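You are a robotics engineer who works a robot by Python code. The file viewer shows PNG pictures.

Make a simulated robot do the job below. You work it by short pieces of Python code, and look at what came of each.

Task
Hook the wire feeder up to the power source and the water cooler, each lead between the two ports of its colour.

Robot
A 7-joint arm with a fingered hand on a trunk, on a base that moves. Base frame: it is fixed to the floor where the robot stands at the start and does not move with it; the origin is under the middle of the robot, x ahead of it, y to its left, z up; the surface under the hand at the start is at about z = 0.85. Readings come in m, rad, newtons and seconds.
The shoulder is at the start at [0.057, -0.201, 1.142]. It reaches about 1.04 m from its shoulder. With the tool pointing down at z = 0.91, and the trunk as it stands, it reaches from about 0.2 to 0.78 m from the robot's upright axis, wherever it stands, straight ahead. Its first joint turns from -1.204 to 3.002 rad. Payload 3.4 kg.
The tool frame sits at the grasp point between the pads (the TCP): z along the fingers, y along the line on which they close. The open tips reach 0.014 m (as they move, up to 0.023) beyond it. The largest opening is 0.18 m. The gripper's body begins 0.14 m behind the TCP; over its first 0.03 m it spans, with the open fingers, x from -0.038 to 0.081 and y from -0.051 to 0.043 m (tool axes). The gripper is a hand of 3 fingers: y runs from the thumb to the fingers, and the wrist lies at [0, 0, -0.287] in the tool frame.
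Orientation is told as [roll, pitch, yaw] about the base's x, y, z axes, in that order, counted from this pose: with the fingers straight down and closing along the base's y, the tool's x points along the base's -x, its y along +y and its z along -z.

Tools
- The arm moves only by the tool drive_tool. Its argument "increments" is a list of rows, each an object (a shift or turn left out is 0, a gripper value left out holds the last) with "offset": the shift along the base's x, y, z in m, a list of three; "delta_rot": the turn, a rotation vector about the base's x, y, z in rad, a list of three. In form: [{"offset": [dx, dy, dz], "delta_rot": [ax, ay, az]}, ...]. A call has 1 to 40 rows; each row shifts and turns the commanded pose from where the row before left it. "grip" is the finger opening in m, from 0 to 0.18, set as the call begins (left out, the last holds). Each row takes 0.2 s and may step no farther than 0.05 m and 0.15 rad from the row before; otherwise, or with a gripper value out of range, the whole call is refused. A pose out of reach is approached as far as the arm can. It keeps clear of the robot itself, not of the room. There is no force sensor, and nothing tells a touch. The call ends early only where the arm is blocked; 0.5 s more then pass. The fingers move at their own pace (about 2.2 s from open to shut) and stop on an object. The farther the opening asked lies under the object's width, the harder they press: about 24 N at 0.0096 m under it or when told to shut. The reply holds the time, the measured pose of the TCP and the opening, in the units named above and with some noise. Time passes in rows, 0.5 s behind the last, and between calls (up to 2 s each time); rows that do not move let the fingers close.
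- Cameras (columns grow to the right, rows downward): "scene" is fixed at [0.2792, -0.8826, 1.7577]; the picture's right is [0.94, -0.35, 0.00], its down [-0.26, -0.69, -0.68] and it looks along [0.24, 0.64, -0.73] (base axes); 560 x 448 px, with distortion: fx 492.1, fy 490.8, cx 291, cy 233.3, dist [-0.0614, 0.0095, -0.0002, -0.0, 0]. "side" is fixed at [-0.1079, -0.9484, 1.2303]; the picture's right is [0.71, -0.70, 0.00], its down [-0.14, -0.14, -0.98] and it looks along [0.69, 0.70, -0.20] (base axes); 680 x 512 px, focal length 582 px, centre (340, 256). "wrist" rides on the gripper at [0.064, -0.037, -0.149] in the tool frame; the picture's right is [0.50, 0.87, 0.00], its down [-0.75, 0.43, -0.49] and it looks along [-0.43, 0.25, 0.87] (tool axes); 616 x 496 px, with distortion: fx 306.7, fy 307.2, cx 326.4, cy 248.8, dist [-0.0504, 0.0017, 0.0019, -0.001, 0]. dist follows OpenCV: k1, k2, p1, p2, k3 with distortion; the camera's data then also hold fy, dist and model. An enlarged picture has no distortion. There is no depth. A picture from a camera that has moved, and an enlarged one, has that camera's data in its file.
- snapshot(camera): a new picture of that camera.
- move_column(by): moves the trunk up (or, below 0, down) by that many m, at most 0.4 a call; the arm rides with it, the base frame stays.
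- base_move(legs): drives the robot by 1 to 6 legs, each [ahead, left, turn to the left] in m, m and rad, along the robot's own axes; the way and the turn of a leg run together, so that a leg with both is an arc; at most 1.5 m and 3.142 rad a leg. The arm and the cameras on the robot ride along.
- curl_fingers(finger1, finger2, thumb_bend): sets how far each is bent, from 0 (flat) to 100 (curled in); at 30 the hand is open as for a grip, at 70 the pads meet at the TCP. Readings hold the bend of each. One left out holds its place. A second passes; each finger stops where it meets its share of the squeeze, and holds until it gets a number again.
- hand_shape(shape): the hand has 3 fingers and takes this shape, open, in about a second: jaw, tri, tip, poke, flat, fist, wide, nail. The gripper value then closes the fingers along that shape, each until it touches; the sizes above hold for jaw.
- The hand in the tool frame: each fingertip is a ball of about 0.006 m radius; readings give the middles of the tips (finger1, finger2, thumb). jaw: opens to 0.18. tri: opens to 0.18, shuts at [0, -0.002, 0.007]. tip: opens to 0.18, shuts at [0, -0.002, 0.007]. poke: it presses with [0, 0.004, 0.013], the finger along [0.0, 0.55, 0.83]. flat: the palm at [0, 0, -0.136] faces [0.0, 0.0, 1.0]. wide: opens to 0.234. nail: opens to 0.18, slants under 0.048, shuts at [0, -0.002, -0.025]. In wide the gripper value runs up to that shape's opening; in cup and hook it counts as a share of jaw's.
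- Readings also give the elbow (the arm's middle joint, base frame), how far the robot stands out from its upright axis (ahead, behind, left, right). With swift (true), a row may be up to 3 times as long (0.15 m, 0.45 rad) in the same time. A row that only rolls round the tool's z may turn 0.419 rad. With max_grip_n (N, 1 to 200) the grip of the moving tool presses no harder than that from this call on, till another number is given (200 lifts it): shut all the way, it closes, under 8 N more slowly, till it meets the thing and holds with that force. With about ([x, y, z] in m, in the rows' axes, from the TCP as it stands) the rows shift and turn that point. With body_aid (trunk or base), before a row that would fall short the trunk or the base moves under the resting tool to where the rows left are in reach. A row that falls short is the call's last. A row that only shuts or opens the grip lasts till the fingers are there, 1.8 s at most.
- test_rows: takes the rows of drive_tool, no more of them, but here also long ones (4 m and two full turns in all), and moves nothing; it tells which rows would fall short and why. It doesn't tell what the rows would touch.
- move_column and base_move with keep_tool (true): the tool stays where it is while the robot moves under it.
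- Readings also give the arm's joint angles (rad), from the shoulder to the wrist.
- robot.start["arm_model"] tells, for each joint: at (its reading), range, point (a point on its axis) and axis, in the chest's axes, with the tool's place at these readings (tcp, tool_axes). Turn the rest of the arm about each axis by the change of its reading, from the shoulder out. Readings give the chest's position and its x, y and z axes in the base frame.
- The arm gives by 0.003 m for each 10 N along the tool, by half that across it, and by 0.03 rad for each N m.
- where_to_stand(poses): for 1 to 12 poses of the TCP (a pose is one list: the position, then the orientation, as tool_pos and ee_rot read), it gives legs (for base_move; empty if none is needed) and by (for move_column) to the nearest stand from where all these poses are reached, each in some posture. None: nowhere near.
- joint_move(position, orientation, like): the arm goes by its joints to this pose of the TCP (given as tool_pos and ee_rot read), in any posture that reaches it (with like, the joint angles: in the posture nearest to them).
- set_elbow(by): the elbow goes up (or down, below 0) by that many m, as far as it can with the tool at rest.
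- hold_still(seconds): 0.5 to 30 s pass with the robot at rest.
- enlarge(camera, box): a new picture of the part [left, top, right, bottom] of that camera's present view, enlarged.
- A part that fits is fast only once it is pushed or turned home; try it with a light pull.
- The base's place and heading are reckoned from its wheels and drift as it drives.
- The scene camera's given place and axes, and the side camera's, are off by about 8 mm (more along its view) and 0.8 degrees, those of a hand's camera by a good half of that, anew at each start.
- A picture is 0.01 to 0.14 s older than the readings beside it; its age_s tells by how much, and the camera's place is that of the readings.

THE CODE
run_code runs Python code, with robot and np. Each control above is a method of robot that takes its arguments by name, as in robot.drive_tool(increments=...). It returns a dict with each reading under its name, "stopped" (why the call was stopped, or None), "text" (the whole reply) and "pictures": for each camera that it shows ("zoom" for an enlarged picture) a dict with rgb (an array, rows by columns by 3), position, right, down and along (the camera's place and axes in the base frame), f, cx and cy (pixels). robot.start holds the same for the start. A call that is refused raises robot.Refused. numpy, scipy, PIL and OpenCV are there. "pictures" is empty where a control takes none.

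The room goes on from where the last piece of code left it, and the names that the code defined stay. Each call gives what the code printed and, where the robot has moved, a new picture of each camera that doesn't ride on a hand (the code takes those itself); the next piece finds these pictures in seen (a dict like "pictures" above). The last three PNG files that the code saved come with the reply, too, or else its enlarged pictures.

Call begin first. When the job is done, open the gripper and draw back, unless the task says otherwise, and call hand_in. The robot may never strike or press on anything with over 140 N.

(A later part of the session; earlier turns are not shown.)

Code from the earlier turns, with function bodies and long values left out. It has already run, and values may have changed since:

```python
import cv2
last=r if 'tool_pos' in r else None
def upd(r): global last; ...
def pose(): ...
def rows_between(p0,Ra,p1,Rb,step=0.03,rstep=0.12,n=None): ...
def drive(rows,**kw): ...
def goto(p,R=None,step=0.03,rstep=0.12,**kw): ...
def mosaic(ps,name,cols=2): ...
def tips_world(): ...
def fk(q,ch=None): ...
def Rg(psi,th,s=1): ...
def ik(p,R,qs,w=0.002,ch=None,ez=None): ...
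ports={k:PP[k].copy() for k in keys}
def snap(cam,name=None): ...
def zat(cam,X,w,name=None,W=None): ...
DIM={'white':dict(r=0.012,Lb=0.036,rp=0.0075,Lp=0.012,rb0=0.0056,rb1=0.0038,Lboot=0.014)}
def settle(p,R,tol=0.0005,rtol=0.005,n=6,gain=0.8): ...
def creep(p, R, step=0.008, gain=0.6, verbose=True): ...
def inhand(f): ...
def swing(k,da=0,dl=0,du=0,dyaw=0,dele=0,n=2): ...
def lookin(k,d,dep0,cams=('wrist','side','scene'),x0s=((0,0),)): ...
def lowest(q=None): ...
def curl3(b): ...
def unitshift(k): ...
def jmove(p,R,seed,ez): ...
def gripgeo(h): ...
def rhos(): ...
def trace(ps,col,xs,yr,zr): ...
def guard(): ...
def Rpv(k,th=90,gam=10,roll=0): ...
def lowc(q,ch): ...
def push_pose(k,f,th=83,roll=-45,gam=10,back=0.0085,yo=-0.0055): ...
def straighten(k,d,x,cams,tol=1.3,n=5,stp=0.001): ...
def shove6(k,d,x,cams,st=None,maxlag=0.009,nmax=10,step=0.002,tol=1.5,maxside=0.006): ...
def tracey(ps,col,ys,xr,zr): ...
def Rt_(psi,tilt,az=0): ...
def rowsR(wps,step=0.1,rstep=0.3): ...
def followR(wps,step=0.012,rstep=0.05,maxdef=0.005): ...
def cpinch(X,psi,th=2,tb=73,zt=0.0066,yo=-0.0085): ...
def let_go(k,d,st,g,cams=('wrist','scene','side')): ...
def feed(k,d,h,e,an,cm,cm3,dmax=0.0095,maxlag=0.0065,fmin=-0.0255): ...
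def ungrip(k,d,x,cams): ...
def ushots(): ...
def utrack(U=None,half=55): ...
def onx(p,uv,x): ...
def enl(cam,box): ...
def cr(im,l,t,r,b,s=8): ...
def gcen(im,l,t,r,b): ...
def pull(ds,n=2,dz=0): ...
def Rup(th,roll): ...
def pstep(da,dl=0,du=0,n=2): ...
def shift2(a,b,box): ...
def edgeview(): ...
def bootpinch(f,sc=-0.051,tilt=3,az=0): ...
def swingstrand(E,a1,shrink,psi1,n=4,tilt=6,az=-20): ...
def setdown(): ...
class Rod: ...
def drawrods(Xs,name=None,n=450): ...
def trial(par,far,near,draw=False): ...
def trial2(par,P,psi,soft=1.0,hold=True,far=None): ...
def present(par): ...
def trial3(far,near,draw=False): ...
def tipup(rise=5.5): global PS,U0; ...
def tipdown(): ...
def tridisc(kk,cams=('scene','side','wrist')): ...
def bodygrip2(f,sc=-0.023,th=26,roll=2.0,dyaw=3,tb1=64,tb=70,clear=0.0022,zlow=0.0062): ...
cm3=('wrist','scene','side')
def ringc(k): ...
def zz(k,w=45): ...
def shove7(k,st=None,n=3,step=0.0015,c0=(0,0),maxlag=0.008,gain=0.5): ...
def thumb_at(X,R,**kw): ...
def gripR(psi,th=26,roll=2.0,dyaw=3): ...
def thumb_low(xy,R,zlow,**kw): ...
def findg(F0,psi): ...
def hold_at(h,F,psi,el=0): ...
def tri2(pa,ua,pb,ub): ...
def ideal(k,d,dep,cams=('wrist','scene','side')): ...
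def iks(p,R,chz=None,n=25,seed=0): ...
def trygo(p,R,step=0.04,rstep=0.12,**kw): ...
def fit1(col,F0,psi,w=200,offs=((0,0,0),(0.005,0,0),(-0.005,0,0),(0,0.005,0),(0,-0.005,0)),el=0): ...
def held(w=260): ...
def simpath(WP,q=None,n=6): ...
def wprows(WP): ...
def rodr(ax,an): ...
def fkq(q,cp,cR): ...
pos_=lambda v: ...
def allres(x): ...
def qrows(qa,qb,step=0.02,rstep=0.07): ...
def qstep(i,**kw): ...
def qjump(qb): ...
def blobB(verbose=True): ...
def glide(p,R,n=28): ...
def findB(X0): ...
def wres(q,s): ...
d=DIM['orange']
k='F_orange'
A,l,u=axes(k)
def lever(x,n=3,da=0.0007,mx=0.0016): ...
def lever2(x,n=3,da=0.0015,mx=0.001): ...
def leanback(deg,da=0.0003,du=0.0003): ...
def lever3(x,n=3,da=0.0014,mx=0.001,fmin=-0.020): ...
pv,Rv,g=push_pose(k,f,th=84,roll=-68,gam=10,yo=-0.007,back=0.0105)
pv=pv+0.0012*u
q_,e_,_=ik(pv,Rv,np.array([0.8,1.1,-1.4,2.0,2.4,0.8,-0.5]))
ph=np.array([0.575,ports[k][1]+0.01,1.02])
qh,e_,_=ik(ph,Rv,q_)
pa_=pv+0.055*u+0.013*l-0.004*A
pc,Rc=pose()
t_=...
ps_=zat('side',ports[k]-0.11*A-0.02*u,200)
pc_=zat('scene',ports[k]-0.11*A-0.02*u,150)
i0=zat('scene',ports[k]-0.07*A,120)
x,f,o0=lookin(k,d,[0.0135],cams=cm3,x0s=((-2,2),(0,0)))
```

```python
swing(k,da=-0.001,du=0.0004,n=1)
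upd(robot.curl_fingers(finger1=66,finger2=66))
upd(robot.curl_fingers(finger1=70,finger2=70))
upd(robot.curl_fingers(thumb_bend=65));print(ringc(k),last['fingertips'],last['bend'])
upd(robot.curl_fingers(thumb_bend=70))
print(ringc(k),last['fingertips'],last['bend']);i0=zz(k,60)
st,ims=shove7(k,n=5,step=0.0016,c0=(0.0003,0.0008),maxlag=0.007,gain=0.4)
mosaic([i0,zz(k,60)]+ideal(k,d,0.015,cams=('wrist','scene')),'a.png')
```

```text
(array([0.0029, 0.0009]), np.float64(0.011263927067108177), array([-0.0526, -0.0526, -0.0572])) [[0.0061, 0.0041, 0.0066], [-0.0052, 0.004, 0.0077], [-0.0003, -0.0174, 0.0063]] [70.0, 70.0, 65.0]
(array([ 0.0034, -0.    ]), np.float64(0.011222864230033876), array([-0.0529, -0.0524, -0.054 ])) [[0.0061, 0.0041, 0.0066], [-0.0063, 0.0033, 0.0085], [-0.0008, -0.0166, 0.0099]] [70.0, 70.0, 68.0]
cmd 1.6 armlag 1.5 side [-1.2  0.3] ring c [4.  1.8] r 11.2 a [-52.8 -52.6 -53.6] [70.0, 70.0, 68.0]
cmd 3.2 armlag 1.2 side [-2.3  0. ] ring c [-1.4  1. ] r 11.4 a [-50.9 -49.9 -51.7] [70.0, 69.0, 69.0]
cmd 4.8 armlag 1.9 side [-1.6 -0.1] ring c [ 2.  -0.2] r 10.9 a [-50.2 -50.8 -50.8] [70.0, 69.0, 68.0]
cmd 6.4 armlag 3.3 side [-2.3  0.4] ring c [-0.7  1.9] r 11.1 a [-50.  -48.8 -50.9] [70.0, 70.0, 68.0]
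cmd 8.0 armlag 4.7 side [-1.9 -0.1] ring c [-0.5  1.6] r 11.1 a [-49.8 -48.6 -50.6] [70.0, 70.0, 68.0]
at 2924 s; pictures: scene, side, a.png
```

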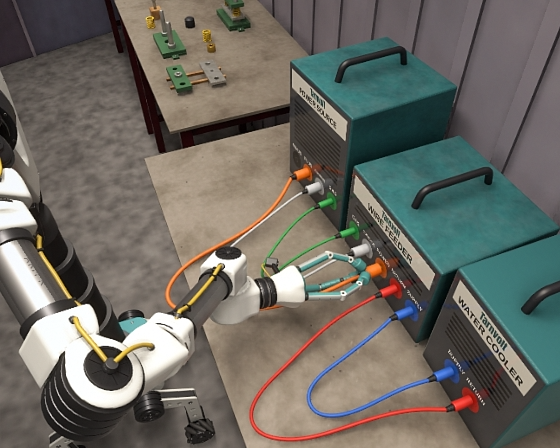

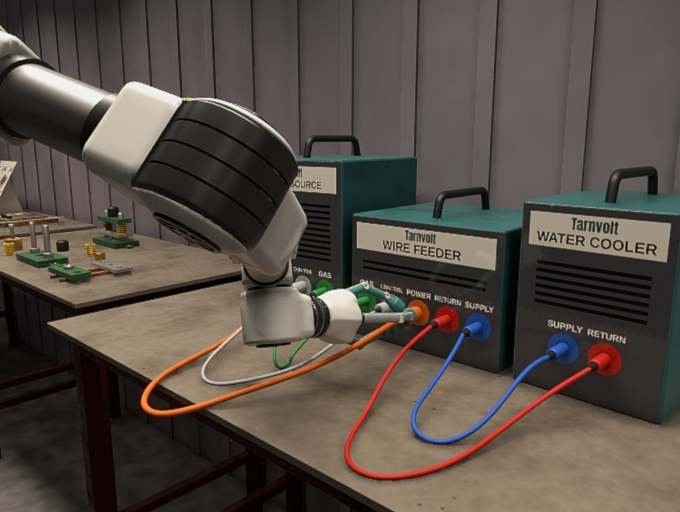

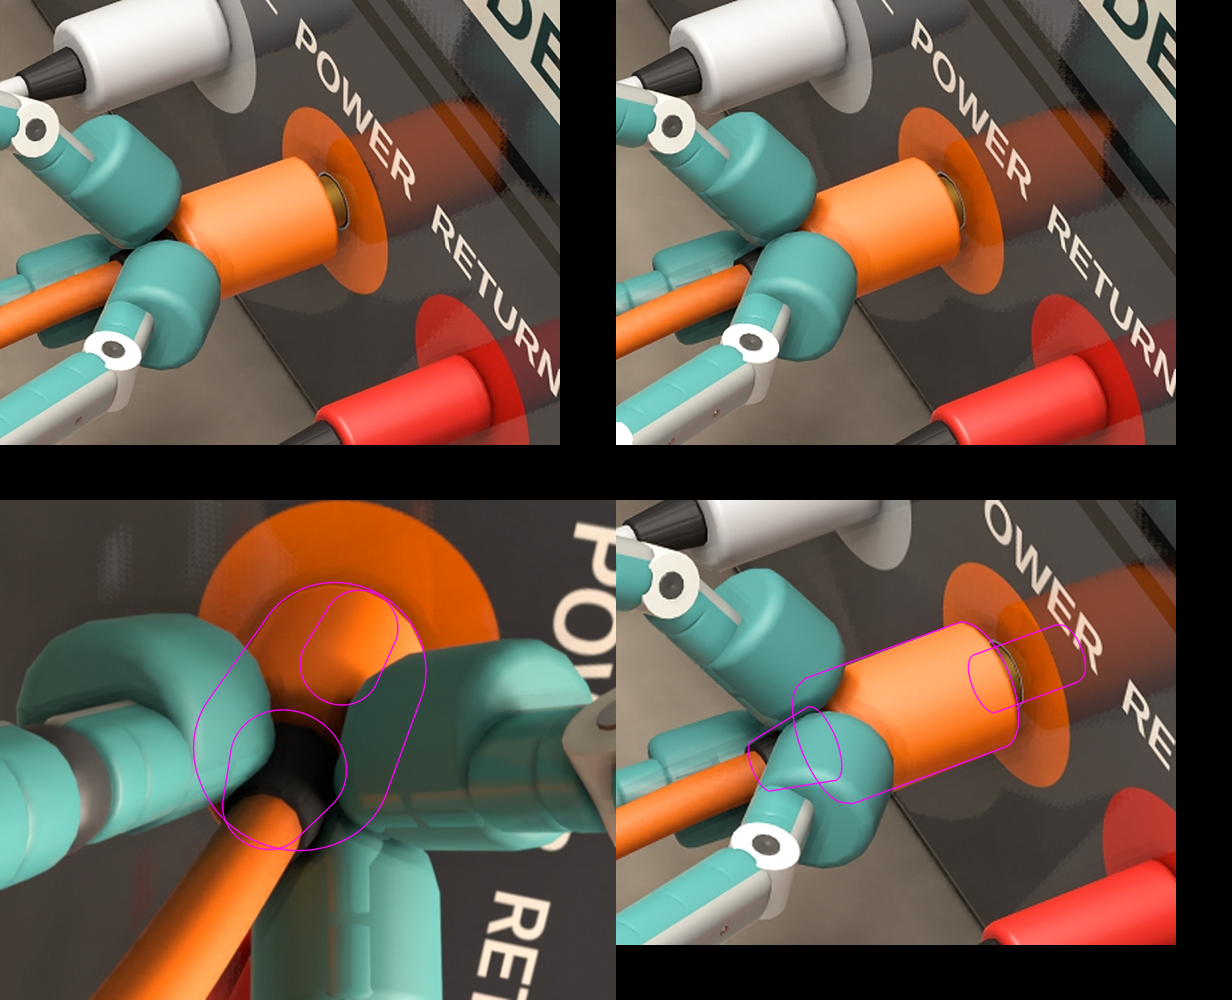

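```python
st,ims=shove7(k,st=st,n=5,step=0.0015,c0=(0.0002,0.001),maxlag=0.0095,gain=0.25)
mosaic([ims[0],ims[-1]]+ideal(k,d,0.0197,cams=('wrist','scene')),'a.png');print(last['fingertips'],unitshift(k))
```

```text
cmd 9.5 armlag 4.7 side [-1.8 -0.3] ring c [-0.2  1.9] r 11.3 a [-48.2 -48.9 -49.1] [70.0, 70.0, 68.0]
cmd 11.0 armlag 6.1 side [-1.7 -0.5] ring c [1.5 0.1] r 10.3 a [-47.  -48.3 -47.9] [70.0, 70.0, 68.0]
cmd 12.5 armlag 7.6 side [-2.  -0.3] ring c [1.4 0.1] r 10.3 a [-47.  -48.3 -47.9] [70.0, 70.0, 68.0]
cmd 14.0 armlag 8.7 side [-2.3 -0. ] ring c [0.3 0.5] r 10.7 a [-46.6 -47.8 -47.5] [70.0, 70.0, 68.0]
cmd 15.5 armlag 6.1 side [-2.3 -0. ] ring c [-1.   2.8] r 10.9 a [-42.2 -43.7 -43.5] [70.0, 69.0, 68.0]
[[0.0059, 0.0028, 0.0082], [-0.0072, 0.0034, 0.0079], [0.0003, -0.0163, 0.0109]] [ 0.  -0.1  0.2]
at 2928 s; pictures: scene, side, a.png
```

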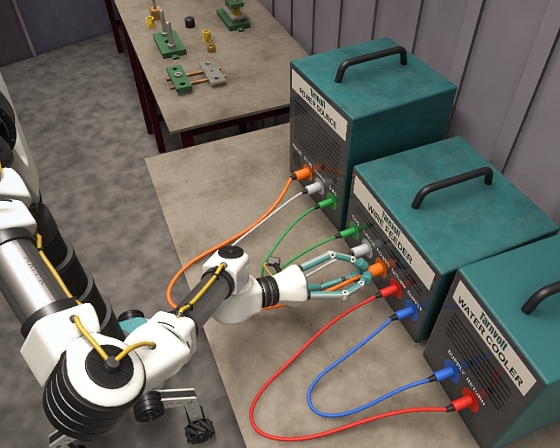

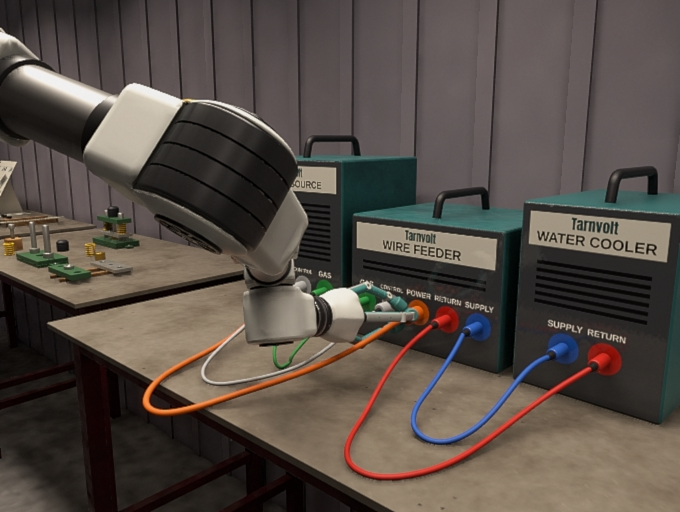

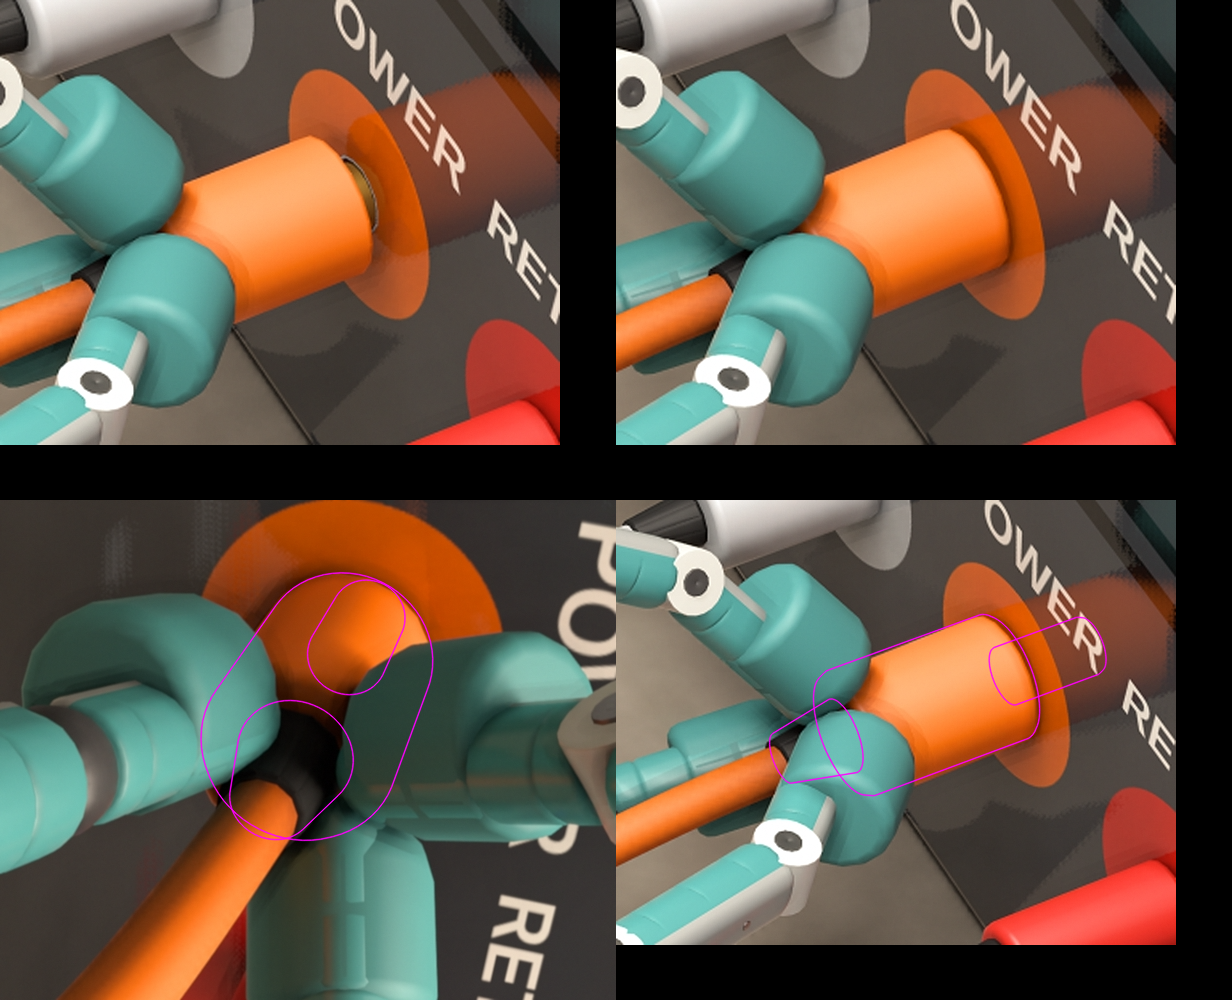

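```python
st,ims=shove7(k,st=st,n=3,step=0.0014,c0=(0.0002,0.0015),maxlag=0.0092,gain=0.25)
mosaic([ims[0],ims[-1]]+ideal(k,d,0.0197,cams=('wrist','scene')),'a.png');print(last['fingertips'],unitshift(k))
```

```text
cmd 16.9 armlag 7.4 side [-2.  -0.4] ring c [-1.   2.9] r 10.9 a [-42.1 -43.7 -43.3] [70.0, 69.0, 68.0]
cmd 18.3 armlag 8.8 side [-1.7 -0.7] ring c [0.7 3.7] r 10.9 a [-41.9 -43.5 -43.3] [69.0, 70.0, 68.0]
cmd 19.7 armlag 9.5 side [-1.8 -1.3] ring c [2.3 2.9] r 11.3 a [-43.  -43.  -43.7] [70.0, 70.0, 68.0]
no disc
[[0.0054, 0.004, 0.0064], [-0.0059, 0.0046, 0.0074], [0.0003, -0.0166, 0.0098]] [ 0.  -0.1  0.2]
at 2930 s; pictures: scene, side, a.png
```

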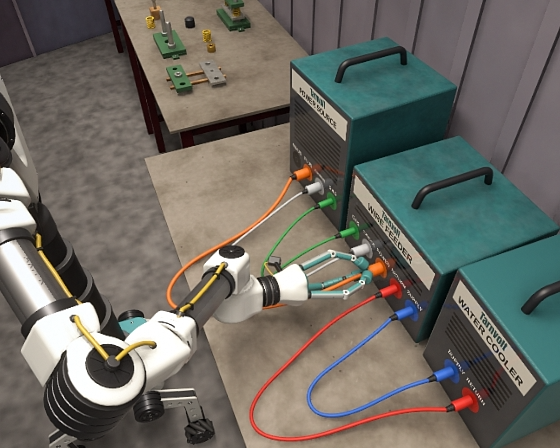

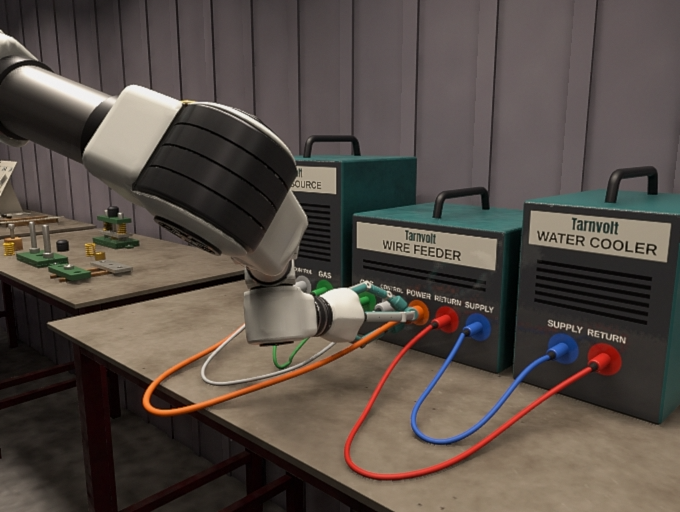

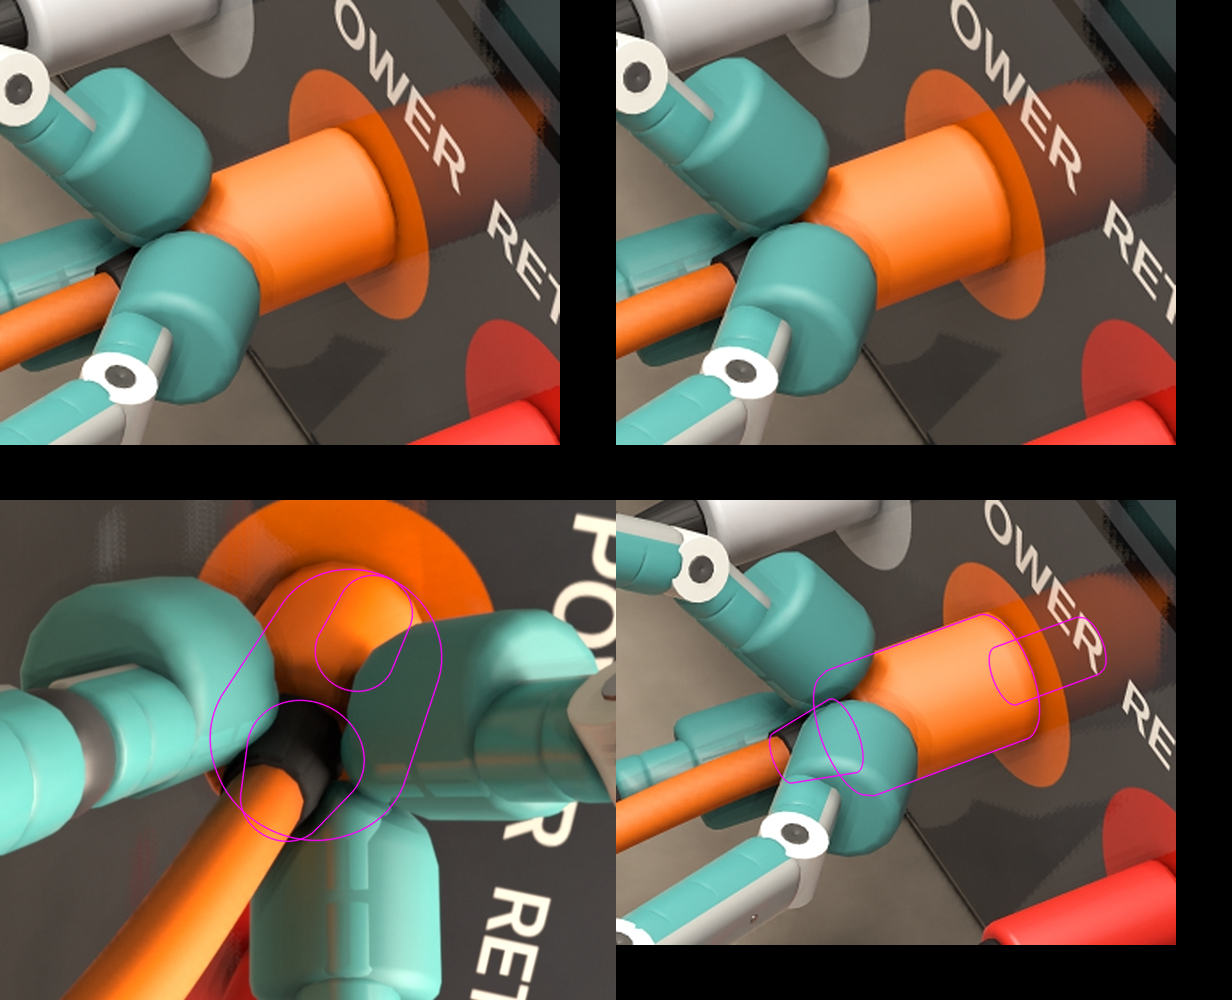

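```python
st,ims=shove7(k,st=st,n=3,step=0.0,c0=(0.0,0.0008),maxlag=0.012,gain=0.45)
mosaic([ims[0],ims[-1]]+ideal(k,d,0.0197,cams=('scene','side')),'a.png');print(last['fingertips'],unitshift(k))
```

```text
cmd 19.7 armlag 9.4 side [-2.7 -2.1] ring c [3.1 3. ] r 11.1 a [-42.9 -43.2 -42.9] [70.0, 70.0, 68.0]
cmd 19.7 armlag 11.2 side [-3.7 -2.8] ring c [3.1 2.2] r 11.4 a [-43.  -43.5 -44.2] [70.0, 70.0, 68.0]
cmd 19.7 armlag 9.7 side [-4.8 -3.3] ring c [2.2 2.1] r 11.2 a [-42.7 -44.3 -43.9] [69.0, 70.0, 68.0]
[[0.0072, 0.004, 0.0068], [-0.0054, 0.0041, 0.0064], [-0.0003, -0.0162, 0.0098]] [ 0.  -0.1  0.1]
at 2933 s; pictures: scene, side, a.png
```

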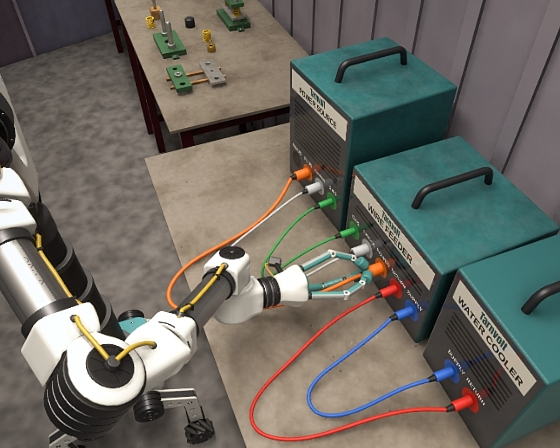

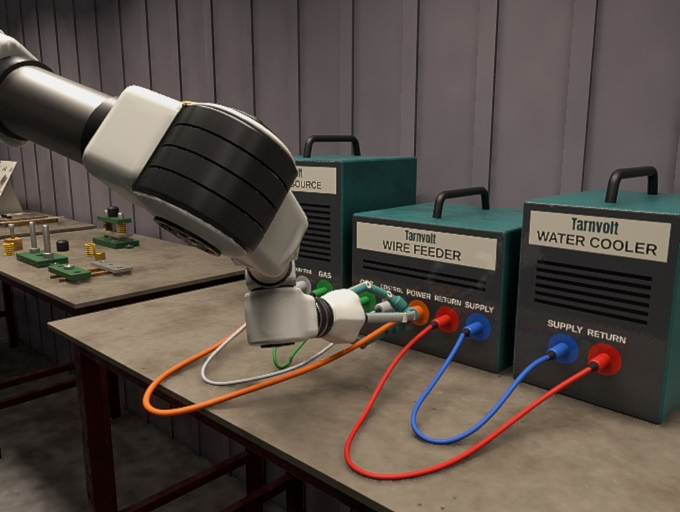

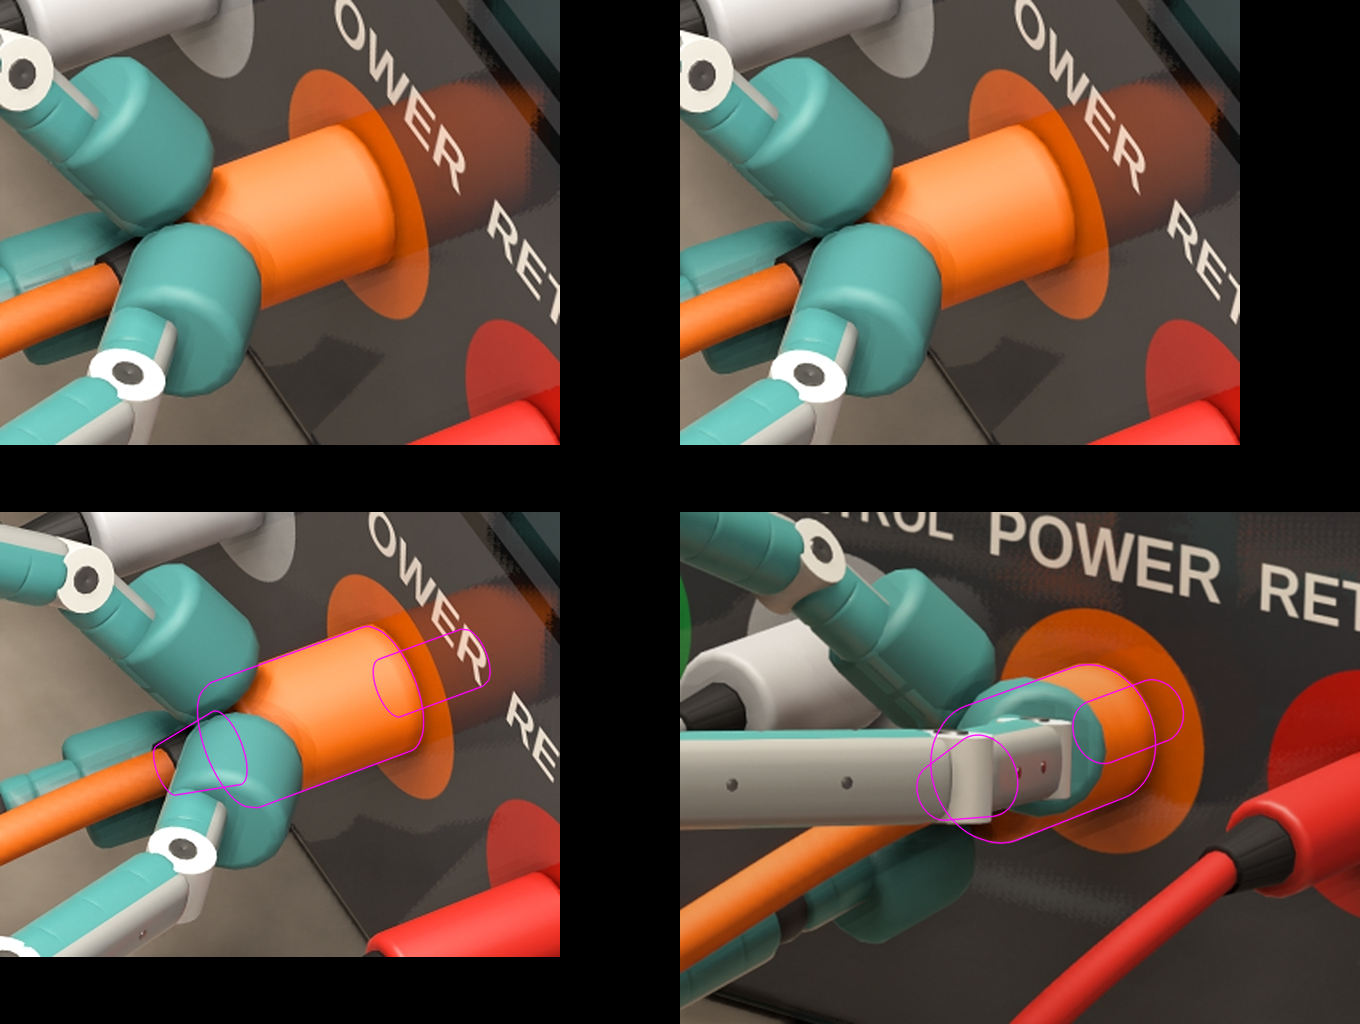

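```python
swing(k,dl=0.0025,du=0.002,da=-0.002,n=2)
swing(k,da=-0.0045,n=3)
upd(robot.curl_fingers(thumb_bend=61));upd(robot.curl_fingers(finger1=61,finger2=61))
swing(k,da=-0.010,n=3);print(((tips_world()-ports[k])@np.array([A,l,u]).T*1000).round(1))
tp=(tips_world()[2]-ports[k])@l
swing(k,dl=0.0215-tp,du=0.004,n=3);print(((tips_world()-ports[k])@np.array([A,l,u]).T*1000).round(1))
drive([{'offset':(-0.001*A+0.009*u).tolist()}]*5+[{'offset':(-0.005*A+0.014*u).tolist()}]*4)
x,f,o=lookin(k,d,[d['Lp']-0.002,d['Lp']-0.0005],cams=('scene','side'));print('unit shift',unitshift(k))
mosaic(o+[zz(k,45),zat('side',ports[k]-0.02*A,55)],'a.png')
```

```text
[[-46.1  13.7  24.5]
 [-50.7 -28.1   8.4]
 [-54.5   8.8 -19.6]]
[[-44.3  27.8  28.8]
 [-48.9 -14.   12.5]
 [-52.6  23.  -15.4]]
depth 19.3 of 19.7 yaw -1.1 el 3.7 off 0.0 2.1 score 158 tips [[-71.8, 25.7, 129.1], [-76.4, -16.1, 112.9], [-80.3, 20.9, 85.0]]
unit shift [ 0.  -0.1  0.1]
at 2942 s; pictures: scene, side, a.png
```

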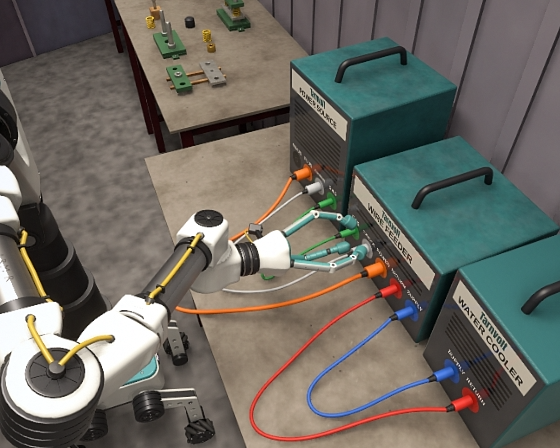

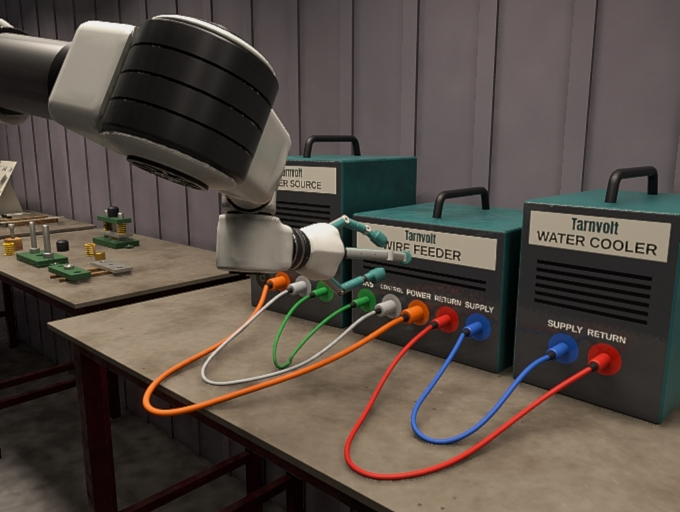

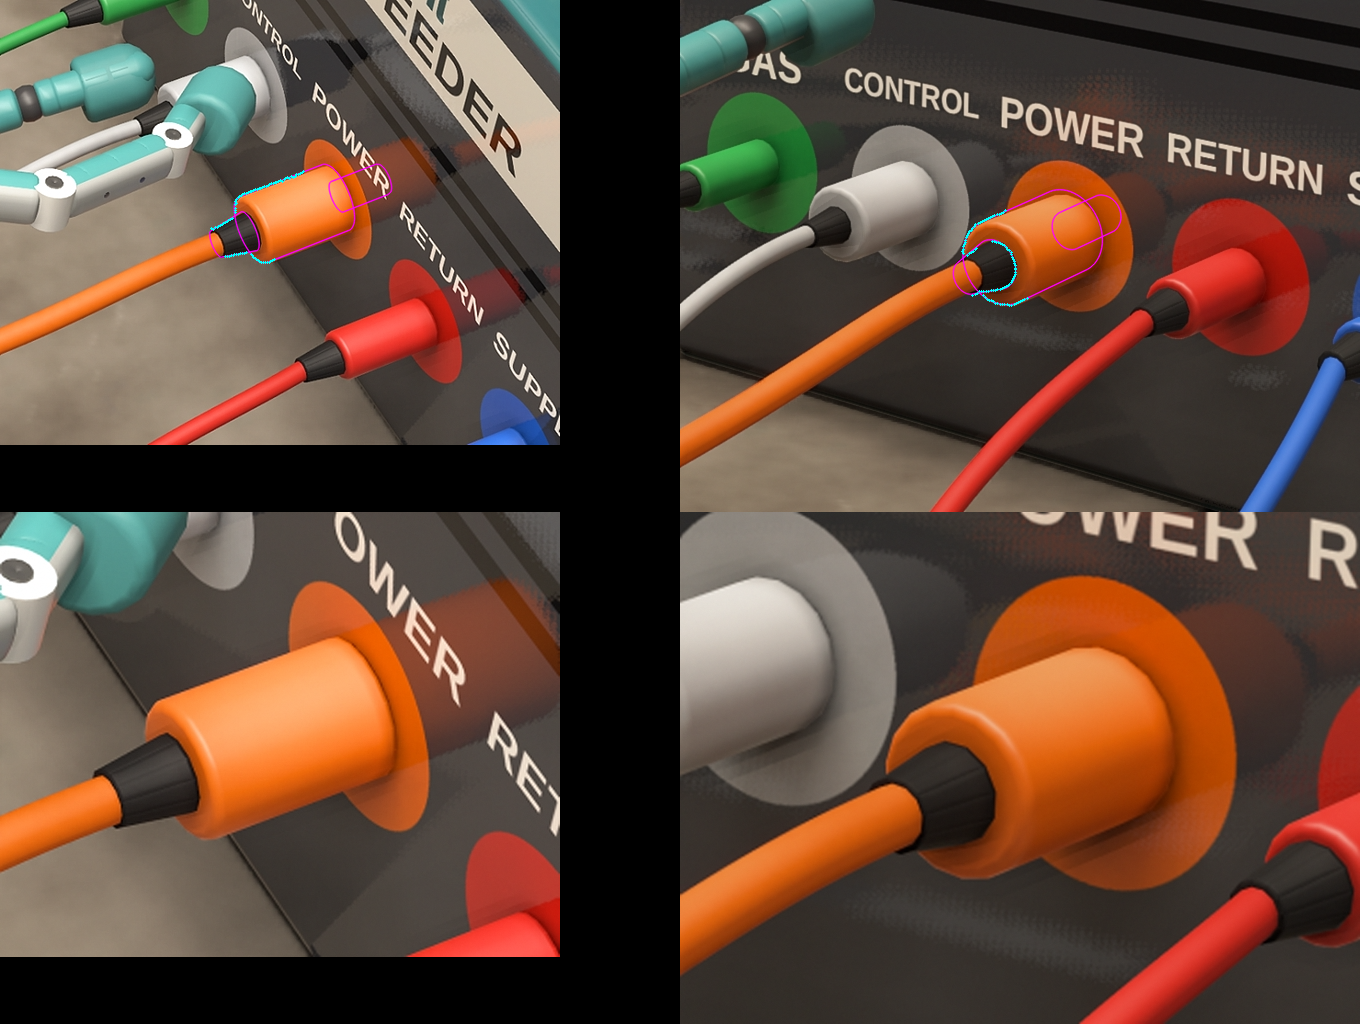

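```python
goto([0.545,-0.32,1.07],step=0.03)
jmove([0.49,-0.22,1.12],Rg(10,20),[0.9,1.1,-0.9,2.3,1.0,-1.5,2.3],1.24)
trygo([0.45,0.05,1.25],Rg(45,25))
print(last['elbow'])
res={};ims1=[];ims2=[]
for kk in ('P_orange','P_white','P_green','F_green','F_white','F_orange','F_red','F_blue','C_blue','C_red'):
    col=kk.split('_')[1];dd=DIM[col];print(kk,end=' ')
    x_,f_,o_=lookin(kk,dd,[dd['Lp']-0.0015,dd['Lp']-0.0003],cams=('scene','side'));res[kk]=x_
    ims1.append(cv2.resize(zz(kk,42)['rgb'],(420,334)))
mosaic(ims1,'a.png',cols=4)
print([unitshift(kk) for kk in ('P_white','F_white','C_red')])
```

```text
at [ 0.5481 -0.3174  1.0723] err [0.0031 0.0026 0.0023] rot err 0.001 open 0.031
jmove to [ 1.16  1.05 -0.88  2.43  1.35 -1.78  2.63] ik 0.0000 clear table 0.174 faces 0.129
[0.4904, -0.2193, 1.12] [1.131, 1.056, -0.864, 2.449, 1.339, -1.778, 2.641] [0.2212, -0.5245, 1.2422]
at [0.4494 0.0479 1.2514] err [-0.0006 -0.0021  0.0014] rot err 0.010 open 0.031
   q [1.635, 0.501, -1.033, 2.288, 1.613, -1.738, 2.559] elbow [0.3722, -0.363, 1.347]
[0.3722, -0.363, 1.347]
P_orange depth 19.3 of 19.7 yaw -1.0 el 2.4 off -0.0 1.8 score 167 tips [[-180.0, 63.2, 327.2], [-211.9, 37.3, 308.7], [-219.8, 82.3, 317.4]]
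P_white depth 11.4 of 11.9 yaw 0.2 el 1.4 off 0.1 0.3 score 192 tips [[-179.9, 123.1, 327.3], [-211.8, 97.2, 308.8], [-219.7, 142.2, 317.5]]
P_green depth 15.4 of 15.5 yaw 0.1 el 1.2 off -0.2 -0.2 score 155 tips [[-180.0, 183.1, 327.4], [-211.9, 157.1, 308.9], [-219.8, 202.2, 317.7]]
F_green depth 15.1 of 15.5 yaw -0.7 el 0.8 off -0.2 -0.4 score 153 tips [[-194.5, 279.5, 327.6], [-224.6, 251.5, 309.1], [-235.5, 295.9, 317.8]]
F_white depth 11.2 of 11.9 yaw -0.3 el 1.3 off 0.0 0.3 score 191 tips [[-194.6, 339.4, 328.0], [-224.7, 311.4, 309.4], [-235.6, 355.8, 318.2]]
F_orange depth 19.5 of 19.7 yaw -1.3 el 3.4 off -0.1 1.8 score 140 tips [[-194.4, 399.7, 328.3], [-224.5, 371.7, 309.7], [-235.4, 416.2, 318.5]]
F_red depth 17.6 of 17.8 yaw 0.1 el 1.6 off 0.4 0.2 score 149 tips [[-194.3, 459.6, 328.3], [-224.4, 431.6, 309.7], [-235.2, 476.0, 318.5]]
F_blue depth 18.3 of 17.8 yaw -0.0 el 1.2 off 0.1 0.1 score 168 tips [[-194.4, 519.5, 328.2], [-224.5, 491.5, 309.7], [-235.3, 535.9, 318.5]]
C_blue depth 18.3 of 17.8 yaw -0.4 el 1.0 off 0.4 0.1 score 162 tips [[-217.7, 654.8, 329.0], [-246.6, 625.5, 310.5], [-259.4, 669.4, 319.2]]
C_red depth 17.7 of 17.8 yaw -0.1 el 0.8 off 0.5 0.1 score 139 tips [[-217.6, 715.0, 329.4], [-246.5, 685.7, 310.8], [-259.3, 729.6, 319.6]]
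[array([-0.1,  0.5, -0.3]), array([ 0. , -0.1,  0.2]), array([ 0. , -0.1,  0.1])]
at 2950 s; pictures: scene, side, a.png
```

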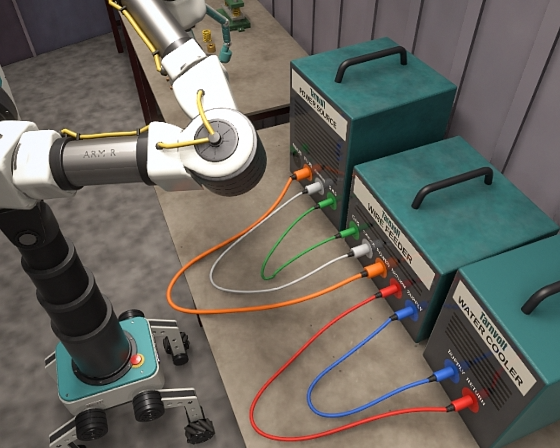

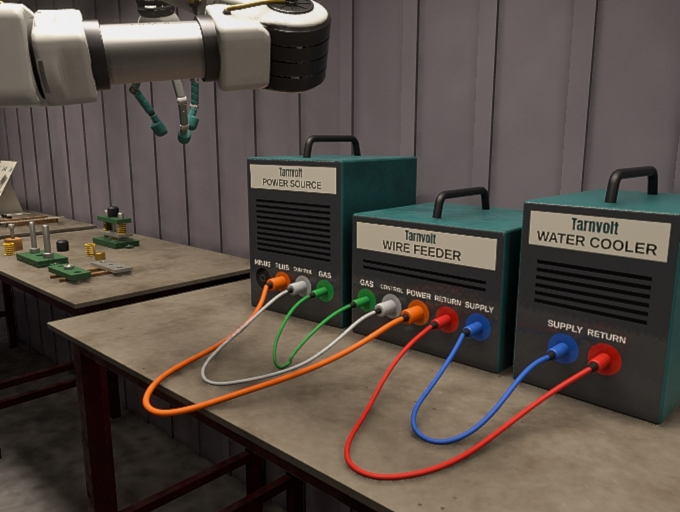

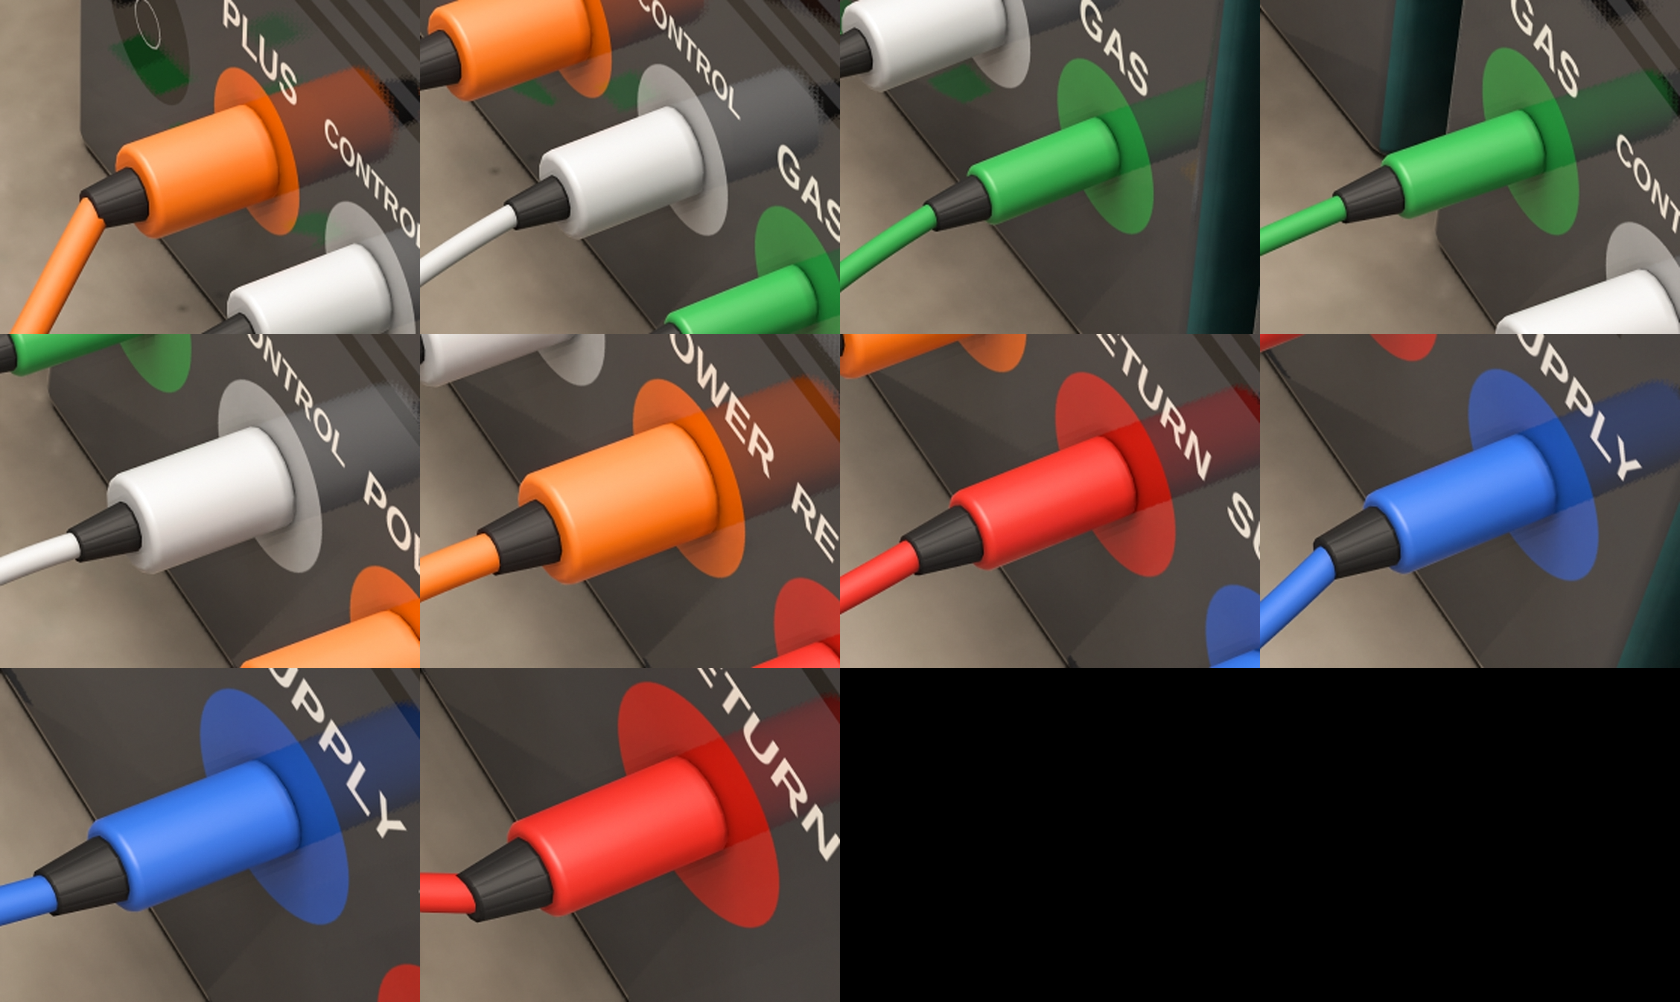

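```python
upd(robot.hand_shape(shape='jaw'));print(last['opening'],last['tool_pos'])
upd(robot.hold_still(seconds=20))
for kk in ('P_orange','P_white','P_green','F_green','F_white','F_orange','F_red','F_blue','C_blue','C_red'):
    col=kk.split('_')[1];dd=DIM[col];print(kk,end=' ')
    x_,f_,o_=lookin(kk,dd,[dd['Lp']-0.0015,dd['Lp']-0.0003],cams=('scene','side'))
mosaic([zat('side',(ports['P_white']+ports['F_white'])/2-[0.02,0,0],200),zat('side',(ports['F_blue']+ports['C_blue'])/2-[0.02,0,0],230)],'a.png')
```

```text
0.1092 [0.4507, 0.0469, 1.2517]
P_orange depth 19.3 of 19.7 yaw -0.9 el 2.3 off -0.0 1.7 score 168 tips [[-114.6, 68.5, 353.9], [-234.0, -25.6, 283.7], [-262.8, 135.6, 318.1]]
P_white depth 11.4 of 11.9 yaw 0.2 el 1.4 off 0.1 0.3 score 191 tips [[-114.5, 128.4, 354.0], [-233.9, 34.3, 283.8], [-262.6, 195.5, 318.2]]
P_green depth 15.4 of 15.5 yaw 0.1 el 1.2 off -0.2 -0.2 score 154 tips [[-114.6, 188.3, 354.1], [-234.0, 94.2, 284.0], [-262.7, 255.4, 318.3]]
F_green depth 15.0 of 15.5 yaw -0.7 el 0.8 off -0.2 -0.4 score 155 tips [[-129.6, 289.1, 354.3], [-242.5, 187.3, 284.1], [-281.8, 346.2, 318.5]]
F_white depth 11.2 of 11.9 yaw -0.2 el 1.2 off 0.1 0.2 score 193 tips [[-129.7, 349.0, 354.6], [-242.6, 247.2, 284.5], [-281.9, 406.1, 318.8]]
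F_orange depth 19.4 of 19.7 yaw -1.1 el 3.5 off 0.0 1.9 score 140 tips [[-129.5, 409.3, 354.9], [-242.4, 307.5, 284.8], [-281.8, 466.5, 319.1]]
F_red depth 17.5 of 17.8 yaw 0.2 el 1.6 off 0.4 0.2 score 147 tips [[-129.4, 469.2, 355.0], [-242.2, 367.4, 284.8], [-281.6, 526.3, 319.1]]
F_blue depth 18.3 of 17.8 yaw -0.1 el 1.2 off 0.1 0.1 score 163 tips [[-129.5, 529.1, 354.9], [-242.3, 427.3, 284.7], [-281.7, 586.2, 319.1]]
C_blue depth 18.3 of 17.8 yaw -0.4 el 1.1 off 0.4 0.1 score 163 tips [[-153.3, 667.2, 355.7], [-261.6, 560.6, 285.5], [-307.9, 717.7, 319.9]]
C_red depth 17.8 of 17.8 yaw -0.1 el 0.9 off 0.5 0.1 score 142 tips [[-153.2, 727.4, 356.0], [-261.5, 620.8, 285.9], [-307.8, 777.9, 320.2]]
at 2971 s; pictures: scene, side, a.png
```

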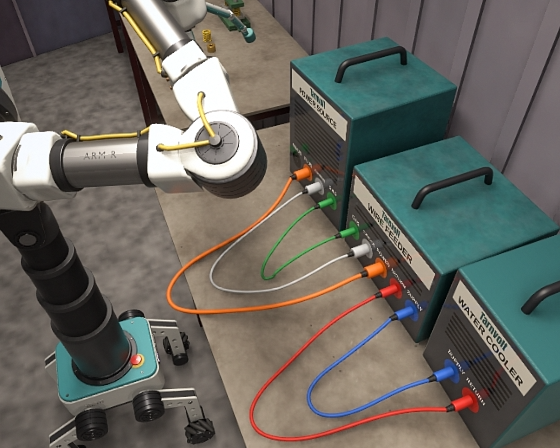

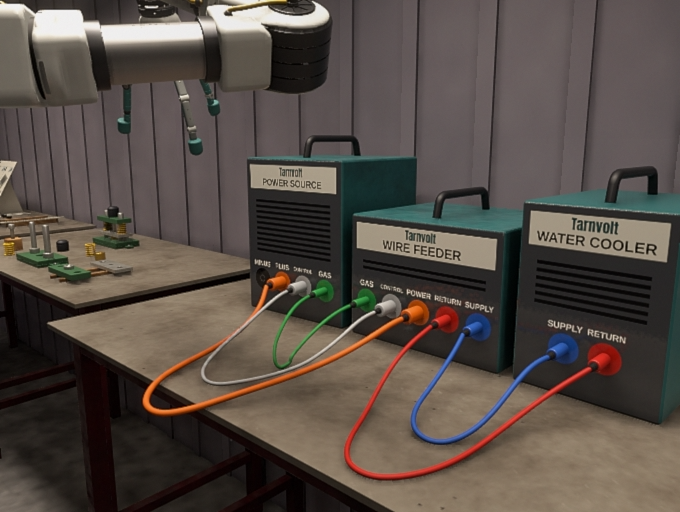

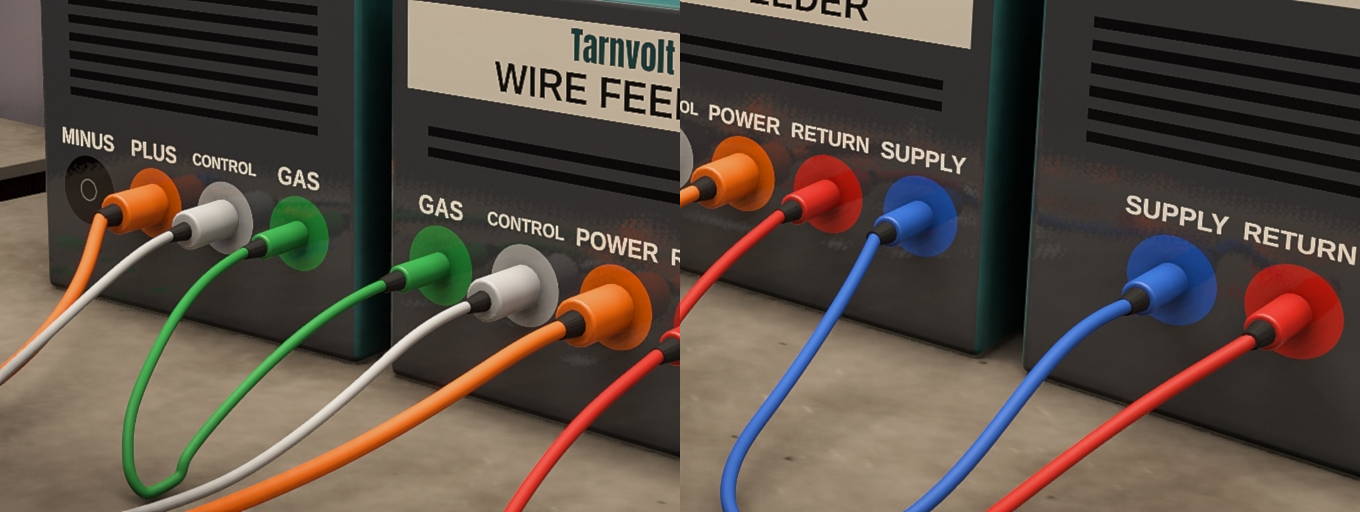

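Request:
hand_in()

```text
Handed in.
```

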